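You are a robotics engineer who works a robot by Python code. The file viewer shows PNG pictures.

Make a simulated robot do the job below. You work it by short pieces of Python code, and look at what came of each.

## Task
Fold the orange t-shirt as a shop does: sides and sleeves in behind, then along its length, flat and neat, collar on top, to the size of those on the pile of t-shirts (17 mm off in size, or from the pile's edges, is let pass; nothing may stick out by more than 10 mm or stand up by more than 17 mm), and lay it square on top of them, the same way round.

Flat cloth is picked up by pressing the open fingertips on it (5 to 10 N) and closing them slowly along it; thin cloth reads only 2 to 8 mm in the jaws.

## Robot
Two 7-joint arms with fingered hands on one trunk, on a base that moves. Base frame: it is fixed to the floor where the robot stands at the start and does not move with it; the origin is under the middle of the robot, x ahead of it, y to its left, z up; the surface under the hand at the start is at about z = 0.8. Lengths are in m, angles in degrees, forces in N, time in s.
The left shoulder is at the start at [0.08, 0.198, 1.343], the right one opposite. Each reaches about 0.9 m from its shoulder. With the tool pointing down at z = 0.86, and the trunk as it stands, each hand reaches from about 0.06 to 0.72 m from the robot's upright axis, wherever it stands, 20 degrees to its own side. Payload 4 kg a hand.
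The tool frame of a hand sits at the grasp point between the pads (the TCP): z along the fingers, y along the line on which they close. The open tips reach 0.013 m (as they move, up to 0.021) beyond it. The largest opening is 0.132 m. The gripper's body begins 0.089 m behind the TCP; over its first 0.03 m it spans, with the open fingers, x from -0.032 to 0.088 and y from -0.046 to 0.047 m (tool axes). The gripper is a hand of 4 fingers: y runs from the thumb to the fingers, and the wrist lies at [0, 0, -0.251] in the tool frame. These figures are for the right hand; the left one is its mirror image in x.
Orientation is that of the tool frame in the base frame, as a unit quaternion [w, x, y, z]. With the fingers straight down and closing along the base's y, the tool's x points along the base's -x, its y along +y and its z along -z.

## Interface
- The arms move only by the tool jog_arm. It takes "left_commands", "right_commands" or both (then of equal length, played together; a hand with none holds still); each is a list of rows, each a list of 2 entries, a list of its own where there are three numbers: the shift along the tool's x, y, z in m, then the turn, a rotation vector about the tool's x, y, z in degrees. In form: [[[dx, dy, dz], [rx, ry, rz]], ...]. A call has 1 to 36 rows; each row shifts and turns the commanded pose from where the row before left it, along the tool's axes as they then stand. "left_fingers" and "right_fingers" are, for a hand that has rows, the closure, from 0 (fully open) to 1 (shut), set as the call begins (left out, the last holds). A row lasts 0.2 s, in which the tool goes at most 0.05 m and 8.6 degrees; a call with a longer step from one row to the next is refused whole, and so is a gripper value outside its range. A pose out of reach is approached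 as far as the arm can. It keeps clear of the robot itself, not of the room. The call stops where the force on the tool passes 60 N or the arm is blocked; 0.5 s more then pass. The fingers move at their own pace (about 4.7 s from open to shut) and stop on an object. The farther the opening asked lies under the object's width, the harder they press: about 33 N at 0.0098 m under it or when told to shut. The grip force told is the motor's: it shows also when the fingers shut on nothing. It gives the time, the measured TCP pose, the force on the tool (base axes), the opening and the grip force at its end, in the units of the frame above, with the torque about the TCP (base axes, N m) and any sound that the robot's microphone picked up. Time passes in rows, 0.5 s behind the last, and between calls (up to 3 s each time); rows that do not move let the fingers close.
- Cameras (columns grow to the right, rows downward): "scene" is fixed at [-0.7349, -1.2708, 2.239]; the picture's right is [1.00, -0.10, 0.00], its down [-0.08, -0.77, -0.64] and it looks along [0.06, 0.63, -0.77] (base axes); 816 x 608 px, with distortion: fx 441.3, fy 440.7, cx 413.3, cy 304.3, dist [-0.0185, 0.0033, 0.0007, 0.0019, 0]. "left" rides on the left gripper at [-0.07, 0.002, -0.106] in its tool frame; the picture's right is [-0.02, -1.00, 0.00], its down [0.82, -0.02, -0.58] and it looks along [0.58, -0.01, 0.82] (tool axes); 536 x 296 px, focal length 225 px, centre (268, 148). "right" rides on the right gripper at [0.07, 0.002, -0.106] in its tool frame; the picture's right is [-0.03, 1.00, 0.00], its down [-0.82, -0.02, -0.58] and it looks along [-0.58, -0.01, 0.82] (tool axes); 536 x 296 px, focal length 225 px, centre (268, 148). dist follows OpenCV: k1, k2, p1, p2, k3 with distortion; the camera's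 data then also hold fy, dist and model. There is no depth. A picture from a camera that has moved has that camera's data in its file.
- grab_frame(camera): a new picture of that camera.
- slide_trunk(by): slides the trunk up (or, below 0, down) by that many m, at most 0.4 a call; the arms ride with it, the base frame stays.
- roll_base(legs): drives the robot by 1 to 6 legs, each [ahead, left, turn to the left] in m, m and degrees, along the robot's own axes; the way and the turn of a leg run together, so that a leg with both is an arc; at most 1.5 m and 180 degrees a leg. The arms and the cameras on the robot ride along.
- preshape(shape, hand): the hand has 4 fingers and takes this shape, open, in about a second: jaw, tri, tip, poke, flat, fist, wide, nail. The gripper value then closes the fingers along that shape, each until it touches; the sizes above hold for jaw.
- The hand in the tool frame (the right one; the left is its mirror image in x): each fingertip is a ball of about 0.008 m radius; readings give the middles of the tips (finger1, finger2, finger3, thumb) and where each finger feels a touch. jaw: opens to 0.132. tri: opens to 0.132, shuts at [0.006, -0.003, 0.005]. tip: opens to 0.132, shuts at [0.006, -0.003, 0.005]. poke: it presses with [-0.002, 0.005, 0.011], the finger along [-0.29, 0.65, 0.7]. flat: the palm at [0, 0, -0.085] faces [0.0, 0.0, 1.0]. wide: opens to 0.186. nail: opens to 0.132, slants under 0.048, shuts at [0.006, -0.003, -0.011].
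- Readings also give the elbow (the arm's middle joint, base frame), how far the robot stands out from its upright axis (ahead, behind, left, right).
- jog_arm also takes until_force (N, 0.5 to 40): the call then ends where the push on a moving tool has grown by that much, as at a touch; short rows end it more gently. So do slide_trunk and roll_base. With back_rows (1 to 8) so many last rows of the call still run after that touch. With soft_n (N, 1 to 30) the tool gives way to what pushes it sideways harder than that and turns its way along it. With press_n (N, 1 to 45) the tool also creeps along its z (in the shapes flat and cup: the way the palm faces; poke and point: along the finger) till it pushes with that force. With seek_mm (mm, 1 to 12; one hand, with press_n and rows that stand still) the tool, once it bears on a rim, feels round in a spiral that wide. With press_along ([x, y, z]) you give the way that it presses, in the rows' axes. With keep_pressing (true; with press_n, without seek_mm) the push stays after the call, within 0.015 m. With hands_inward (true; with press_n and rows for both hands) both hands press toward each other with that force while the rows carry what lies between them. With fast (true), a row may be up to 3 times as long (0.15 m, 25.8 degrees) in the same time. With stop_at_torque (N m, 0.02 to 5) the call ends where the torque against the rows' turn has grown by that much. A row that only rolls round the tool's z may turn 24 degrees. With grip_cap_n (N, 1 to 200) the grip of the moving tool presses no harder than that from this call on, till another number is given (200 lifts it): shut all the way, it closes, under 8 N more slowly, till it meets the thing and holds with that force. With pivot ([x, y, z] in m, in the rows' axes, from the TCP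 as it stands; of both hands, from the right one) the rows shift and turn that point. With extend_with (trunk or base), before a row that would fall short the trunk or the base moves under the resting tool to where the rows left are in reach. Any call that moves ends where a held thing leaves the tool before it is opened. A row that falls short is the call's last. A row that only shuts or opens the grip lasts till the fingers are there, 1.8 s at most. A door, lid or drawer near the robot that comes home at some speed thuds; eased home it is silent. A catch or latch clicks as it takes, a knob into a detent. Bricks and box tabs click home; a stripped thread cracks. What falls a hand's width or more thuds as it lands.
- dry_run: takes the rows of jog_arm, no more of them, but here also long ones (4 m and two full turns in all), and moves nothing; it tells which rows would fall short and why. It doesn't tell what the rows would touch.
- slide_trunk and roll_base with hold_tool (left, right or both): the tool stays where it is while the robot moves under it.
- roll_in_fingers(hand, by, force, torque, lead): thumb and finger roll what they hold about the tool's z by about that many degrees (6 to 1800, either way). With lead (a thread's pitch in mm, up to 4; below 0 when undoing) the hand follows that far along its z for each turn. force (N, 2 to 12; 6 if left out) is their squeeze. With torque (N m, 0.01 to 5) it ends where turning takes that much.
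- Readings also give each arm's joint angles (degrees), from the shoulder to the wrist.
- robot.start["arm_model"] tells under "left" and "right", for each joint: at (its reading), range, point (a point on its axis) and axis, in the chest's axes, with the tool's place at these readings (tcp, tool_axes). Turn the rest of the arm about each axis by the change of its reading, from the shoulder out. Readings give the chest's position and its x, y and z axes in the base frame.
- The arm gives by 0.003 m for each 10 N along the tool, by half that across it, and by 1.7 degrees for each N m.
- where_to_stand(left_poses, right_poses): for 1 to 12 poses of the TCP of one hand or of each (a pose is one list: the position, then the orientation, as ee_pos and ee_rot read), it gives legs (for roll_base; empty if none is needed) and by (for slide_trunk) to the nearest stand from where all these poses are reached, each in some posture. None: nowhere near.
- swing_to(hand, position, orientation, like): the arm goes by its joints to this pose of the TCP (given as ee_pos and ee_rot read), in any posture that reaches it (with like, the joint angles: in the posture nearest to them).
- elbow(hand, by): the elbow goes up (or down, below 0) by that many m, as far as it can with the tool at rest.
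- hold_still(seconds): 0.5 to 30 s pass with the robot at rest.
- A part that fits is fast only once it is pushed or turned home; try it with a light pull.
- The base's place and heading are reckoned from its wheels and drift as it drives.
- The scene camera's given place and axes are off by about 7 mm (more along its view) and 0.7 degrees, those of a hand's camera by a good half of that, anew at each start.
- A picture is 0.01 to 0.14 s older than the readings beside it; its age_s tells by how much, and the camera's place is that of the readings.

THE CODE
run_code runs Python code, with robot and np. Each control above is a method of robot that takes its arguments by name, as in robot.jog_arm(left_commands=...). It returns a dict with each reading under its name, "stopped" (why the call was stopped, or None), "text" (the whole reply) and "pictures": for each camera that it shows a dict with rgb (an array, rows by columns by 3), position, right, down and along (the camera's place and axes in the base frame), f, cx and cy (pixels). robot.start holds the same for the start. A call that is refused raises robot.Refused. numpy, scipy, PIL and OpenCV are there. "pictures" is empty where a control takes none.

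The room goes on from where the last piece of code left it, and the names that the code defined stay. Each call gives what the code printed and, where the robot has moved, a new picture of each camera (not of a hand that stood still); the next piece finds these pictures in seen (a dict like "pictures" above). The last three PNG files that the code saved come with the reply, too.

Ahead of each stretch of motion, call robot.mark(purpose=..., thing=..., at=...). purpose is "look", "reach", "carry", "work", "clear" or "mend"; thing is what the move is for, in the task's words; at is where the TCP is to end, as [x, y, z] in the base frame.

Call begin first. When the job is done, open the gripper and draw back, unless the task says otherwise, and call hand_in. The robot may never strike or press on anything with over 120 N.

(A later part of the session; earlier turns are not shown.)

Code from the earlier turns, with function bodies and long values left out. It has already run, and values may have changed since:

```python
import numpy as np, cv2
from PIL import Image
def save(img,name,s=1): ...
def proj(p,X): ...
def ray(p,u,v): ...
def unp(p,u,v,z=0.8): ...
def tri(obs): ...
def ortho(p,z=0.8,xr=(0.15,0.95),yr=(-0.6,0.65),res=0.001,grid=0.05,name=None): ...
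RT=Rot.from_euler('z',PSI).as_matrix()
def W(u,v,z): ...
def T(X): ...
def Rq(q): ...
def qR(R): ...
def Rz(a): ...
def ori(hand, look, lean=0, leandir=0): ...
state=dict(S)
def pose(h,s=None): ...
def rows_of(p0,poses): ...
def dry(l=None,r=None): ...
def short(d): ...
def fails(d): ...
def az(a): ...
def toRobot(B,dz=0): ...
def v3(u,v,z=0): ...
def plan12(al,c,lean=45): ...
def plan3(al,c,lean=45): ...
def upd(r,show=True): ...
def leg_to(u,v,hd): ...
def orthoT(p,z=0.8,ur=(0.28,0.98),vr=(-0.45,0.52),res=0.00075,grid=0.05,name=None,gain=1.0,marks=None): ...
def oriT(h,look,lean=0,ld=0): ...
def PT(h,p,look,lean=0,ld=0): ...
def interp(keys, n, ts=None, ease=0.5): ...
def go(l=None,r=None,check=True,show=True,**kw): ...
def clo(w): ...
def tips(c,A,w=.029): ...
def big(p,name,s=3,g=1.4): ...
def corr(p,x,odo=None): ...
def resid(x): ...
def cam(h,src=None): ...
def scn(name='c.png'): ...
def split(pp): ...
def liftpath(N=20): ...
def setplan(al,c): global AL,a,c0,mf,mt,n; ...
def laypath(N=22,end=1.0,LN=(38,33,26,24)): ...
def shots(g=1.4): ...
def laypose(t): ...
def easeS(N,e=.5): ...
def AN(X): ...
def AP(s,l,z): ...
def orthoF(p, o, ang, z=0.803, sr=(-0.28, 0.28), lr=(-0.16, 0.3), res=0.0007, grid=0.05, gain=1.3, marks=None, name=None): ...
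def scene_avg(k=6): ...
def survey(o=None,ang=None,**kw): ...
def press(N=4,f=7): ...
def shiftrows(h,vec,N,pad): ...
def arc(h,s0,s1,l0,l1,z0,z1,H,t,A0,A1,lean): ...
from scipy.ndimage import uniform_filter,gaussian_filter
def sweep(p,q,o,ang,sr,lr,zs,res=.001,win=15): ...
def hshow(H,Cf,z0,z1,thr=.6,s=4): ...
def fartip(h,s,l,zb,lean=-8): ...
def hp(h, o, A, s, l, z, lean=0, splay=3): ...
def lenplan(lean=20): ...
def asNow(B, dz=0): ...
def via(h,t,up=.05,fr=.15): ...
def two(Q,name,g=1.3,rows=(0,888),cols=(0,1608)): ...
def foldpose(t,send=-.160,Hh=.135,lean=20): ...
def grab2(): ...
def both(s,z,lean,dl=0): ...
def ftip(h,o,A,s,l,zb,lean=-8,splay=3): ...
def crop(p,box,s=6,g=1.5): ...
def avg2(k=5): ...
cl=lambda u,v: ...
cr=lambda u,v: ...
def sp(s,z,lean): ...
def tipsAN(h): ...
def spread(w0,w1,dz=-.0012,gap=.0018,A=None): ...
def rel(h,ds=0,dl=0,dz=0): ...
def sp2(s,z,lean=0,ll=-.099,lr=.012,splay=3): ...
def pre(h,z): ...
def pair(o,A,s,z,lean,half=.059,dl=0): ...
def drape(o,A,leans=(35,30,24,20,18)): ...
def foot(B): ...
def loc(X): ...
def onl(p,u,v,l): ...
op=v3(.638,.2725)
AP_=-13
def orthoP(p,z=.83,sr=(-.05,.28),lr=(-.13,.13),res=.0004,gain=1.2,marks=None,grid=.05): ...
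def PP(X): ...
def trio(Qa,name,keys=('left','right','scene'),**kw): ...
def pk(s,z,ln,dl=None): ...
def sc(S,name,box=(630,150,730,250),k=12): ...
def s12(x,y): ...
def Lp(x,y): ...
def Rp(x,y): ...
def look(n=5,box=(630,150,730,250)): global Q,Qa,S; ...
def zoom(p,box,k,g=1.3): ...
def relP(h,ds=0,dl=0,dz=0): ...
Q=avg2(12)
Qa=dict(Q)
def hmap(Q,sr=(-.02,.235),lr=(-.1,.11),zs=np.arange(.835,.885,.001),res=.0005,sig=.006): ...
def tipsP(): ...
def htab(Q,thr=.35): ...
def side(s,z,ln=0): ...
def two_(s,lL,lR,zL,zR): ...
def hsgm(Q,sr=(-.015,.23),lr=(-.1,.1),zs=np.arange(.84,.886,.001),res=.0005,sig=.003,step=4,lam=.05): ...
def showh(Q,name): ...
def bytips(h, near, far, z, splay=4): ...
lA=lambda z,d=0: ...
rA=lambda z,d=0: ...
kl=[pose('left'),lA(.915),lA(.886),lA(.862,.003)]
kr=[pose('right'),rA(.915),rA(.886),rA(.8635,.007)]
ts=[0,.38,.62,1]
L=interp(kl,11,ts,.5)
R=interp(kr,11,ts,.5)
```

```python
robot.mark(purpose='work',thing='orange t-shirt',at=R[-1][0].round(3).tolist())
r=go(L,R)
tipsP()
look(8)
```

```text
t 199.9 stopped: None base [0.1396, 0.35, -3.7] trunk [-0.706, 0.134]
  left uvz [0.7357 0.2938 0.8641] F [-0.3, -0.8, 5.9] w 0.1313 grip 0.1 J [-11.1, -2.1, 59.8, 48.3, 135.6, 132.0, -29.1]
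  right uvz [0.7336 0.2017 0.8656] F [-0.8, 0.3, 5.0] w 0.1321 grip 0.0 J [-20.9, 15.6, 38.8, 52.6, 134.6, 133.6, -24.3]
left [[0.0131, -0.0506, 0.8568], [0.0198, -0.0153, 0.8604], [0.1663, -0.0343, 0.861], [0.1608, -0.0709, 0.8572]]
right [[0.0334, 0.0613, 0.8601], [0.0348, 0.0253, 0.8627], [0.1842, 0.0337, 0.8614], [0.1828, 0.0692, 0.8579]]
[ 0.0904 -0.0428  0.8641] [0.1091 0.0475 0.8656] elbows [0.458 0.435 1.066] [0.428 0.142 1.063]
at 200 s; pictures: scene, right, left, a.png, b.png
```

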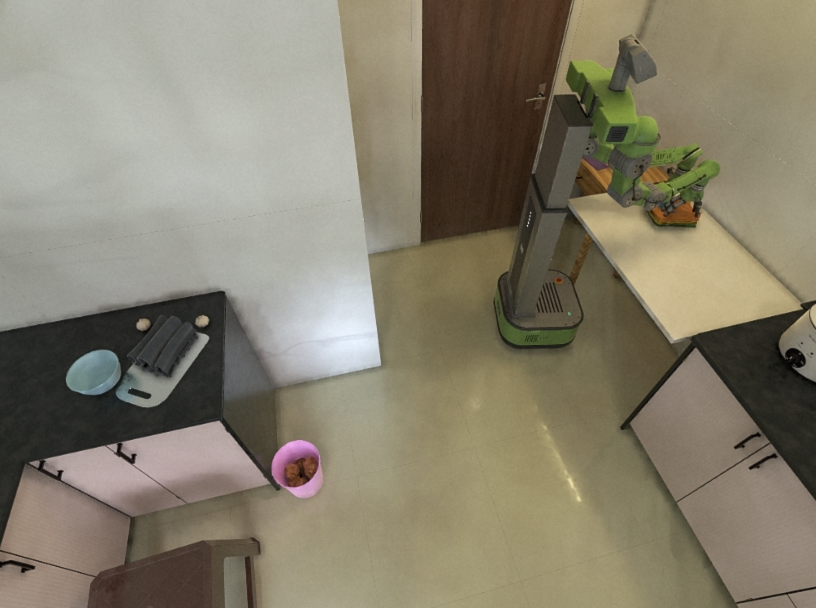

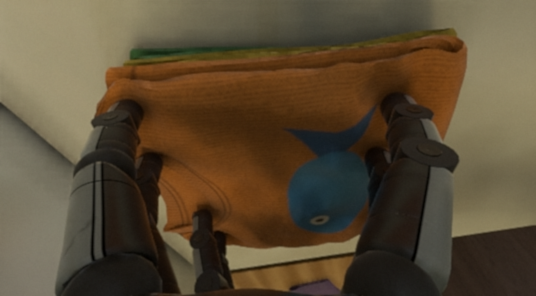

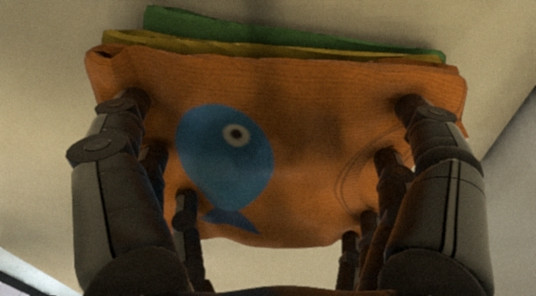

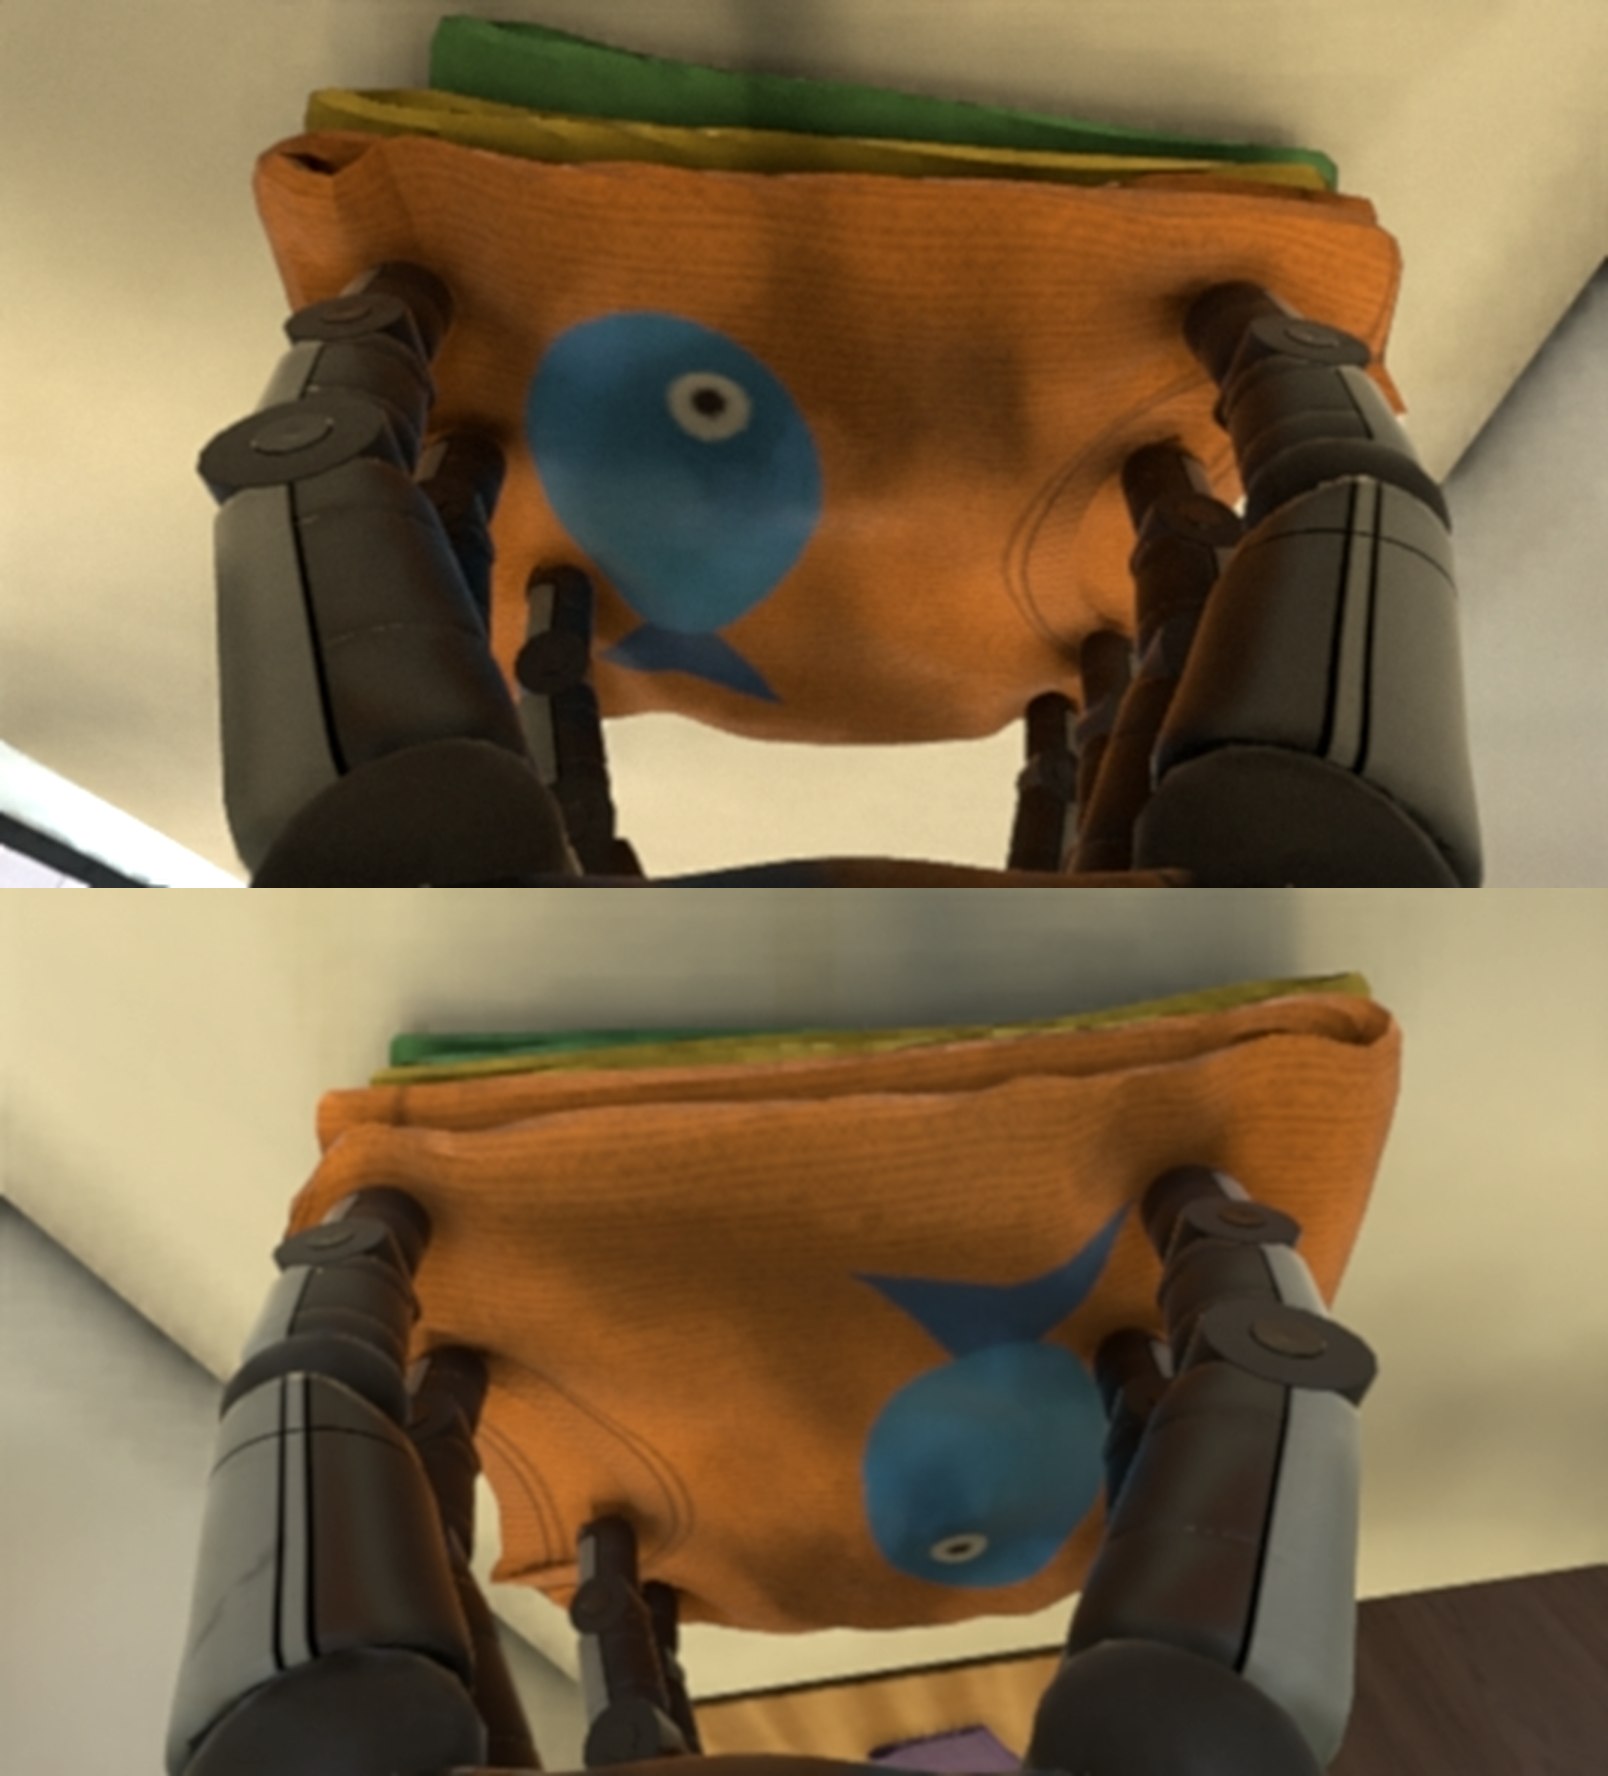

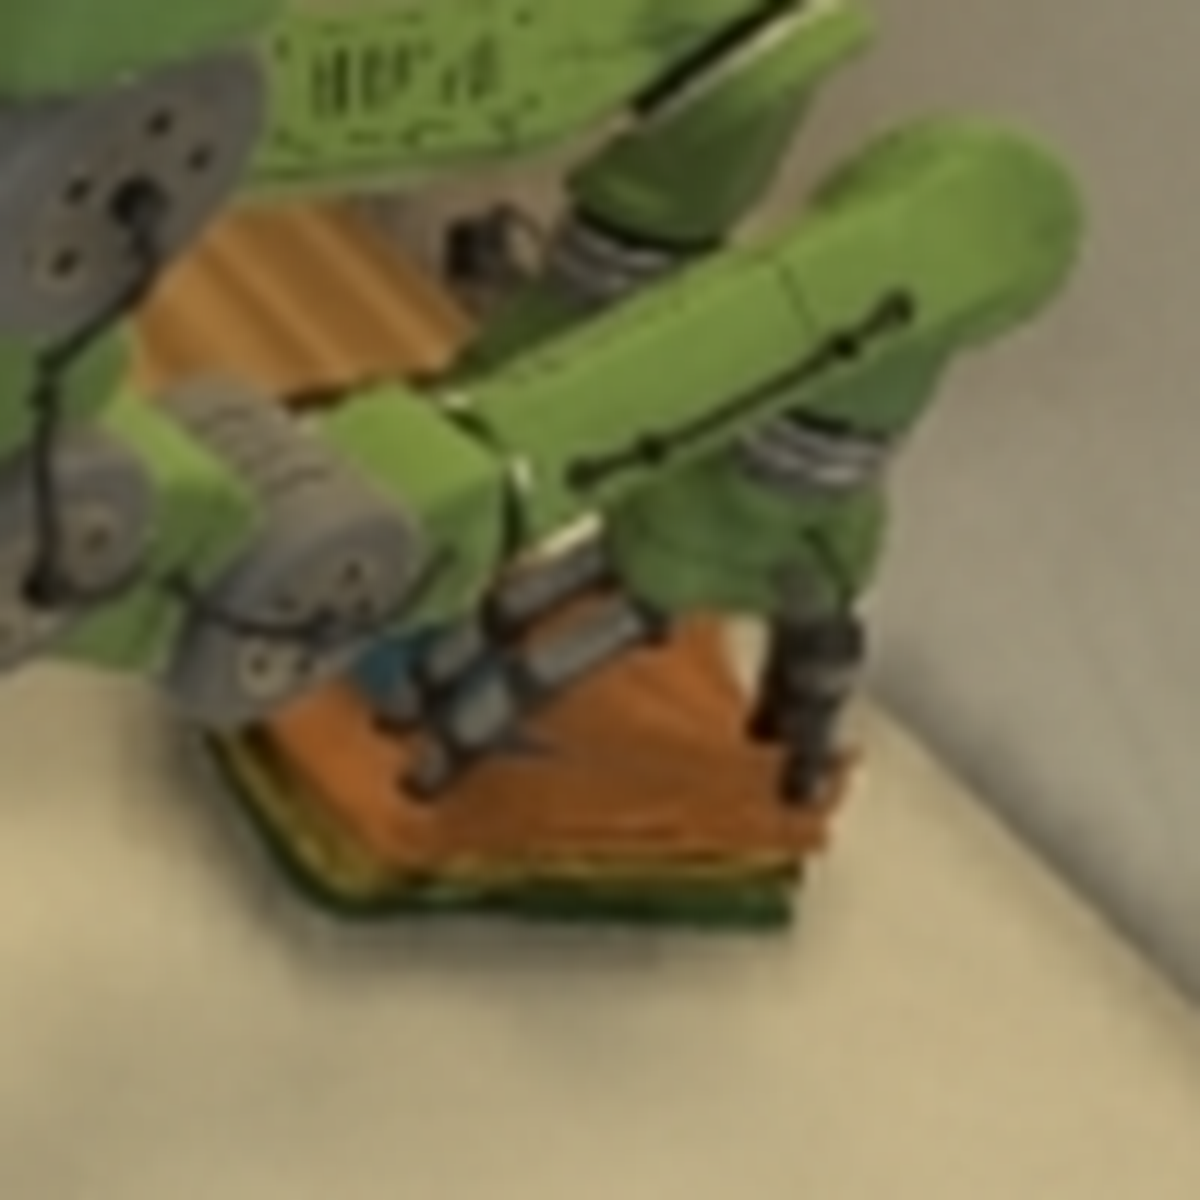

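```python
lB=lambda z,d=0:bytips('left',(-.039,-.071+d),(.109,-.070+d),z)
rB=lambda z,d=0:bytips('right',(-.052,.066+d),(.096,.065+d),z)
def mid(a_,b_,z):
    pm=interp([a_,b_],2,None,0)[0];return (np.array([pm[0][0],pm[0][1],z]),pm[1])
kl=[pose('left'),relP('left',0,0,.023),mid(pose('left'),lB(.9),.903),lB(.889),lB(.8645,.002)]
kr=[pose('right'),relP('right',0,0,.023),mid(pose('right'),rB(.9),.904),rB(.890),rB(.867,.004)]
ts=[0,.24,.5,.76,1]
L=interp(kl,11,ts,.4);R=interp(kr,11,ts,.4)
robot.mark(purpose='work',thing='orange t-shirt',at=R[-1][0].round(3).tolist())
r=go(L,R)
tipsP()
look(6)
```

```text
t 202.8 stopped: None base [0.1396, 0.35, -3.7] trunk [-0.706, 0.134]
  left uvz [0.6829 0.3142 0.8645] F [0.9, 1.3, 2.4] w 0.1313 grip 0.1 J [-11.3, -16.6, 66.5, 59.1, 132.1, 137.6, -40.3]
  right uvz [0.6474 0.2169 0.8662] F [0.0, 1.2, 2.2] w 0.1316 grip 0.1 J [-24.8, -6.7, 52.5, 66.5, 127.6, 142.8, -30.2]
left [[-0.0396, -0.0689, 0.859], [-0.0393, -0.033, 0.8607], [0.1084, -0.0324, 0.8609], [0.1078, -0.0692, 0.8577]]
right [[-0.0526, 0.0697, 0.8598], [-0.0537, 0.0342, 0.8623], [0.0962, 0.0336, 0.8627], [0.0954, 0.0691, 0.8606]]
[ 0.0343 -0.0508  0.8645] [0.0217 0.0521 0.8662] elbows [0.41  0.456 1.051] [0.351 0.139 1.035]
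at 203 s; pictures: scene, right, left, a.png, b.png
```

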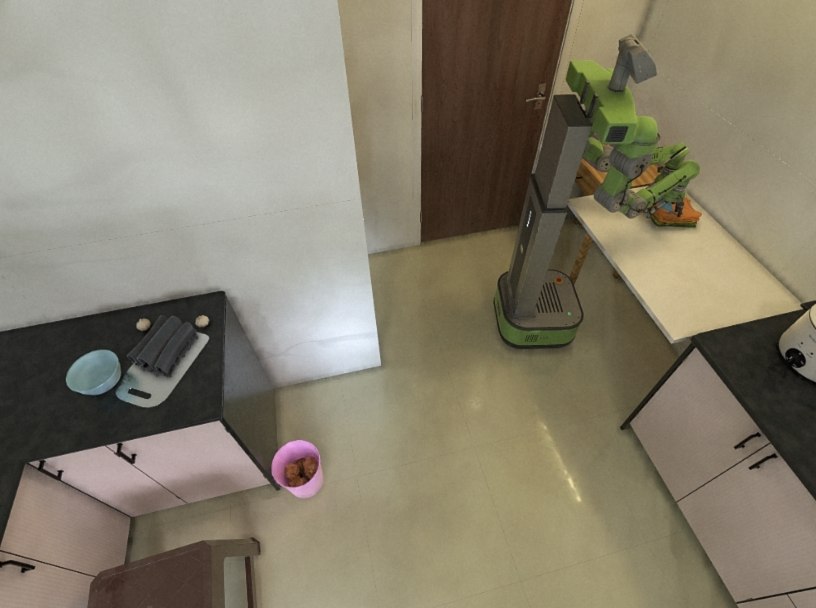

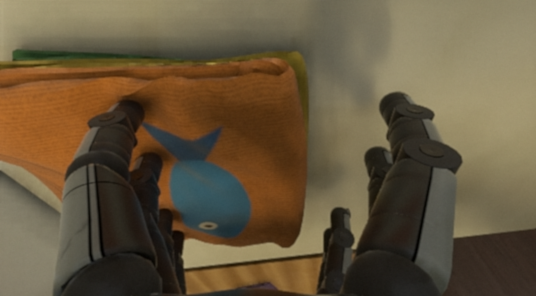

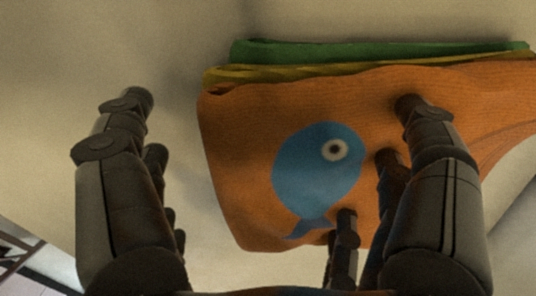

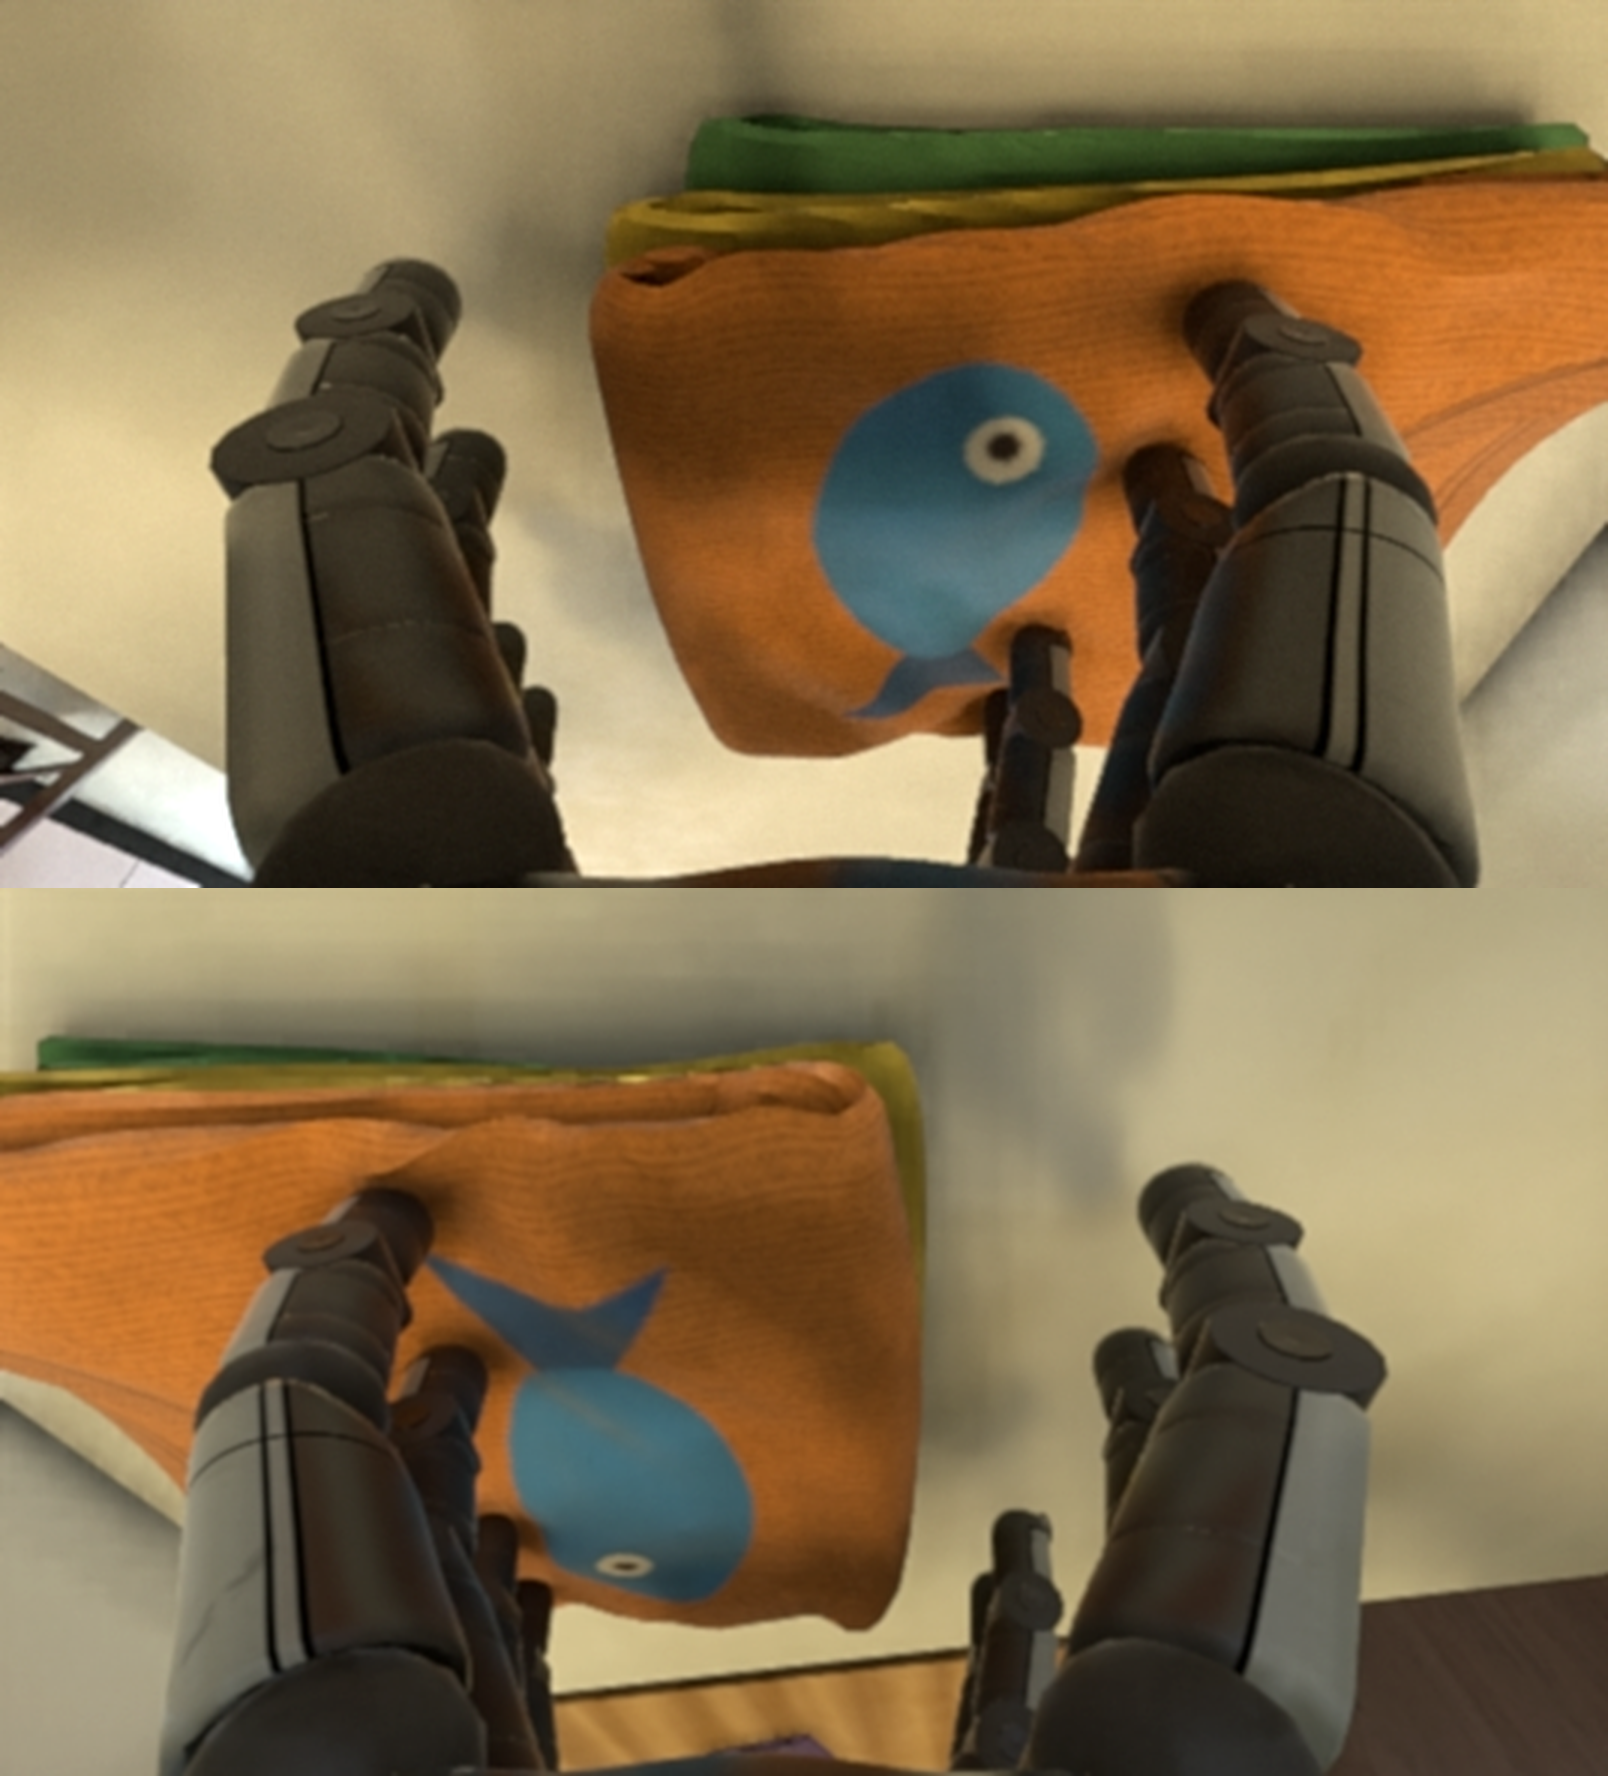

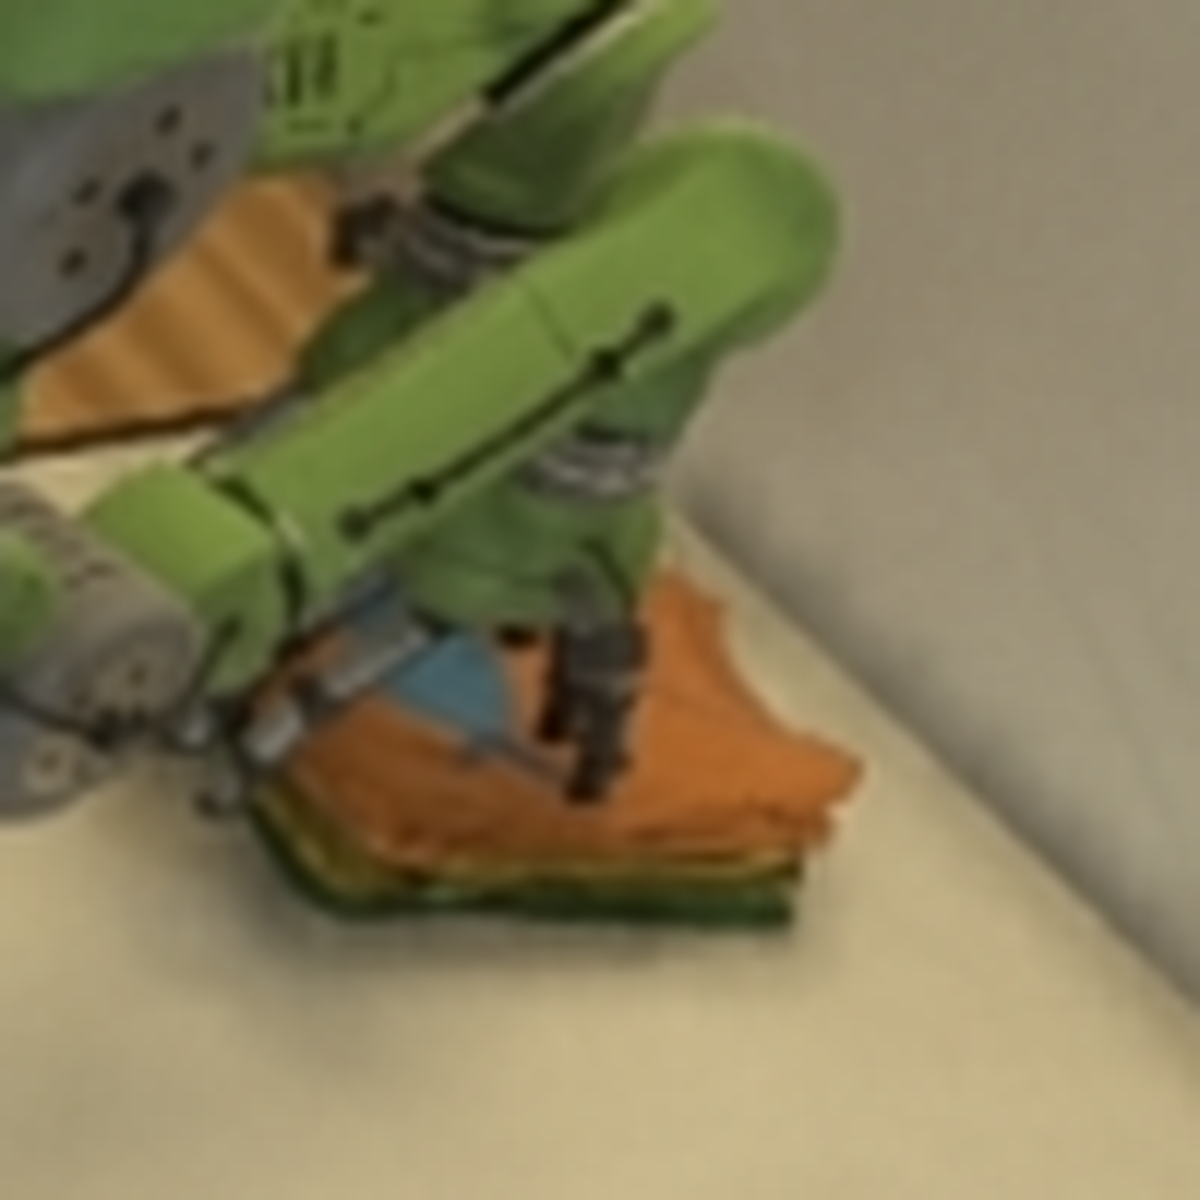

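```python
kl,kr=split([(pose('left'),pose('right')),(relP('left',0,0,.026),relP('right',0,0,.026)),two_(.06,-.058,.058,.94,.94),two_(.09,-.064,.064,.975,.975)])
ts=[0,.26,.66,1]
L=interp(kl,9,ts,.5);R=interp(kr,9,ts,.5)
robot.mark(purpose='clear',thing='orange t-shirt',at=R[-1][0].round(3).tolist())
r=go(L,R)
look(24);Qv3=Qa
H,m,ss,ls=showh(Q,'a.png')
trio(Qa,'c.png',keys=('left','right'),z=.860,res=.0003,sr=(-.03,.25),lr=(-.115,.115))
print(PP(Q['left']['position']),PP(Q['right']['position']))
```

```text
t 205.0 stopped: None base [0.1396, 0.35, -3.7] trunk [-0.706, 0.134]
  left uvz [0.7415 0.3147 0.9724] F [1.2, -0.6, 0.2] w 0.1313 grip 0.1 J [-9.0, -1.4, 78.1, 38.5, 118.6, 153.3, -54.5]
  right uvz [0.7128 0.1892 0.9733] F [-0.8, 0.9, -1.3] w 0.1316 grip 0.1 J [-20.4, 8.2, 64.4, 44.6, 115.5, 157.0, -45.9]
[ 0.0913 -0.0644  0.9724] [0.0916 0.0643 0.9733] elbows [0.472 0.436 1.128] [0.422 0.139 1.118]
median 0.8610 p90 0.8660 p99 0.8700 max 0.8720
[ 0.0864 -0.1393  1.0776] [0.0859 0.1424 1.0791]
at 205 s; pictures: scene, right, left, b.png, a.png, c.png
```

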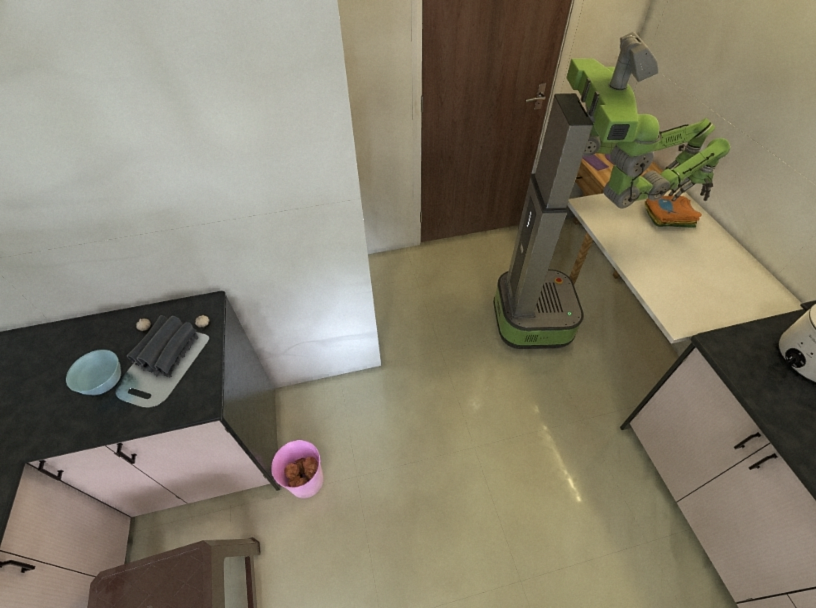

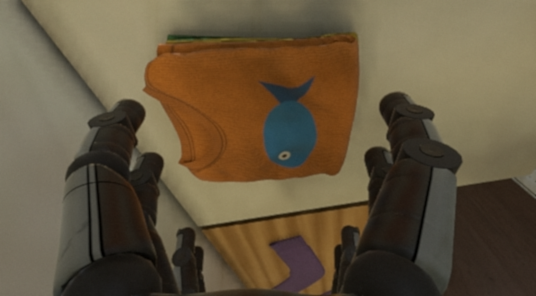

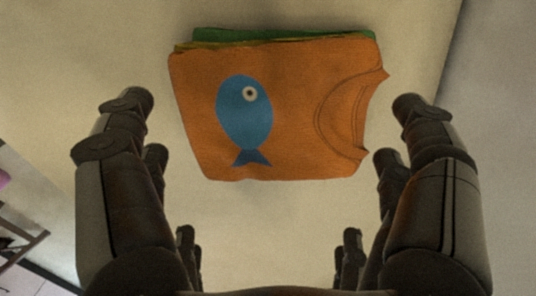

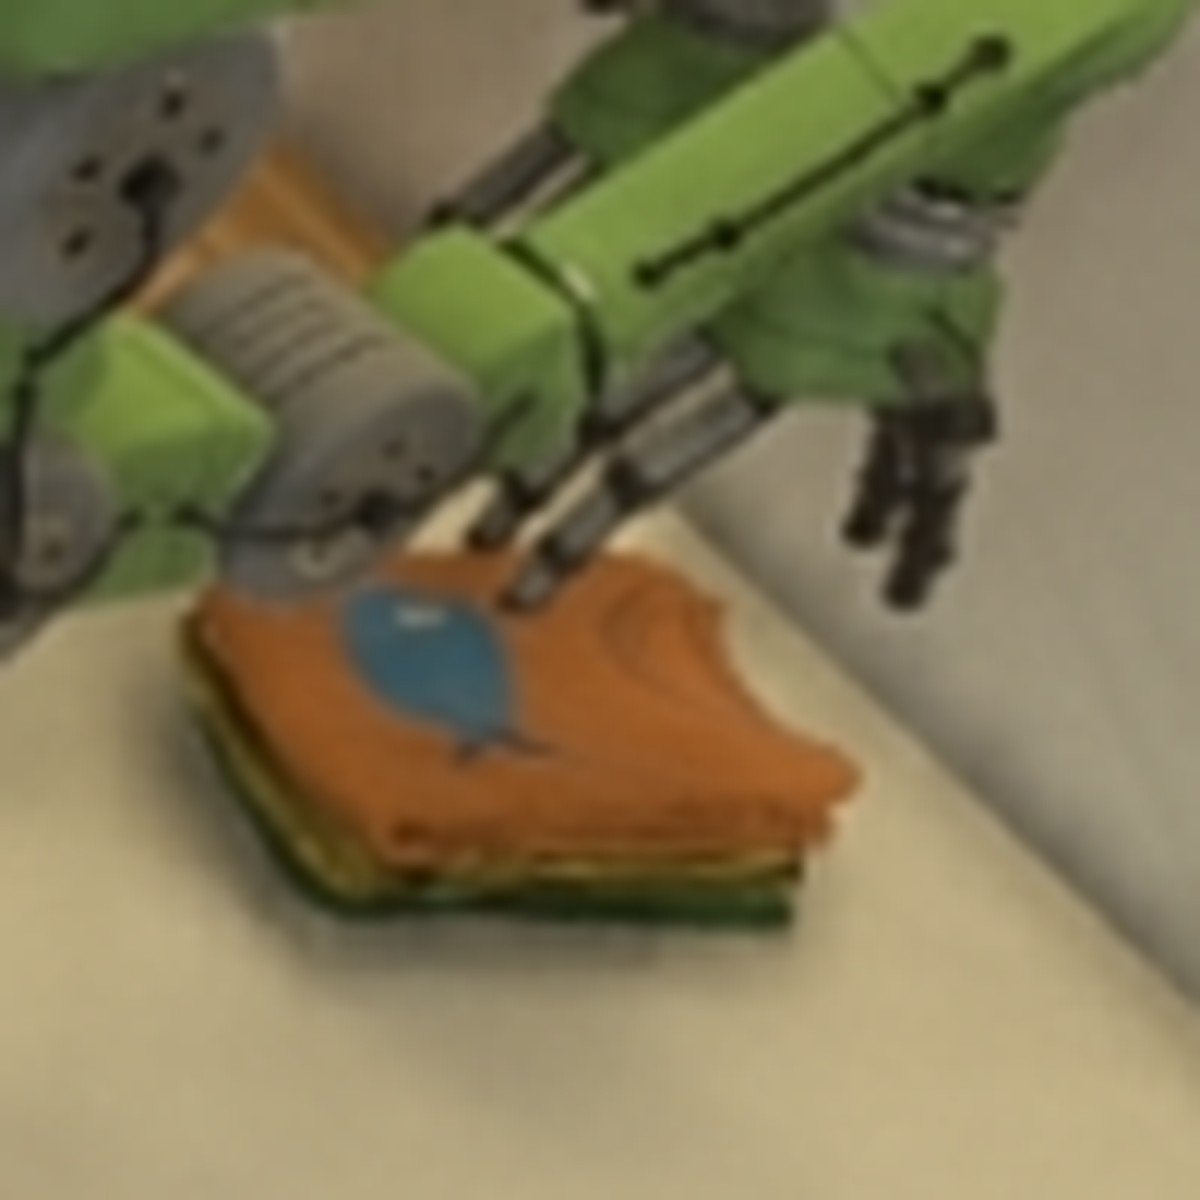

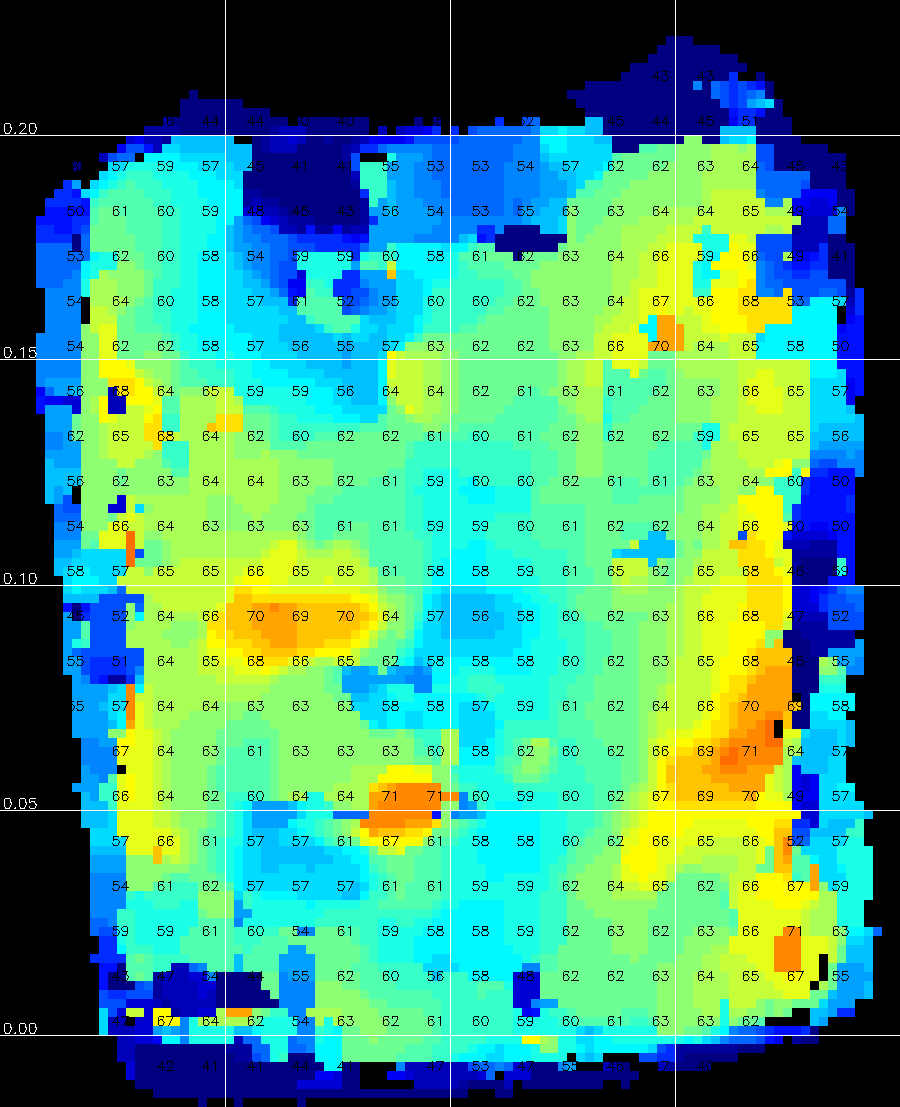

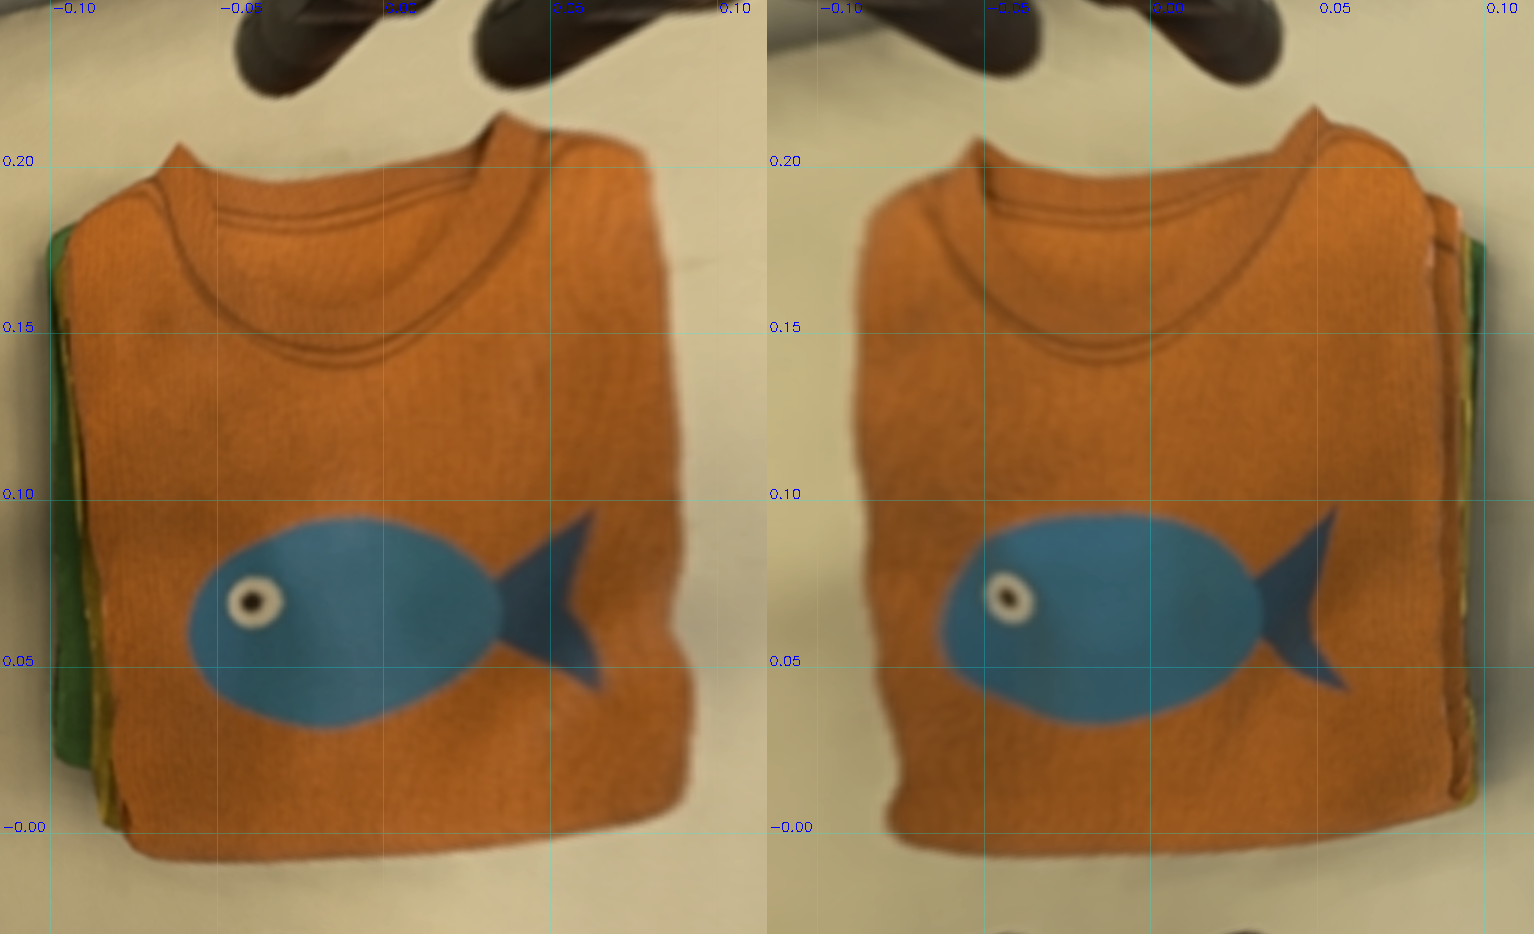

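```python
kl,kr=split([(pose('left'),pose('right')),pair(op,AP_,-.07,1.02,25,half=.085)])
L=interp(kl,9,None,.8);R=interp(kr,9,None,.8)
robot.mark(purpose='clear',thing='orange t-shirt',at=R[-1][0].round(3).tolist())
r=go(L,R)
look(10)
trio(Qa,'c.png',keys=('left','right'),z=.850,res=.0003,sr=(-.04,.26),lr=(-.12,.12))
```

```text
t 208.0 stopped: None base [0.1396, 0.35, -3.7] trunk [-0.703, 0.137]
  left uvz [0.5881 0.3703 1.0192] F [0.8, -0.5, 0.3] w 0.1313 grip 0.0 J [-15.4, -53.9, 74.6, 115.8, 118.1, 145.3, -45.5]
  right uvz [0.5508 0.2064 1.0206] F [-1.0, -0.4, -0.6] w 0.1316 grip 0.0 J [-38.6, -49.2, 82.3, 100.8, 108.2, 145.3, -27.6]
[-0.0707 -0.084   1.0192] [-0.0701  0.084   1.0206] elbows [0.279 0.519 1.051] [0.223 0.111 1.063]
at 208 s; pictures: scene, right, left, a.png, b.png, c.png
```

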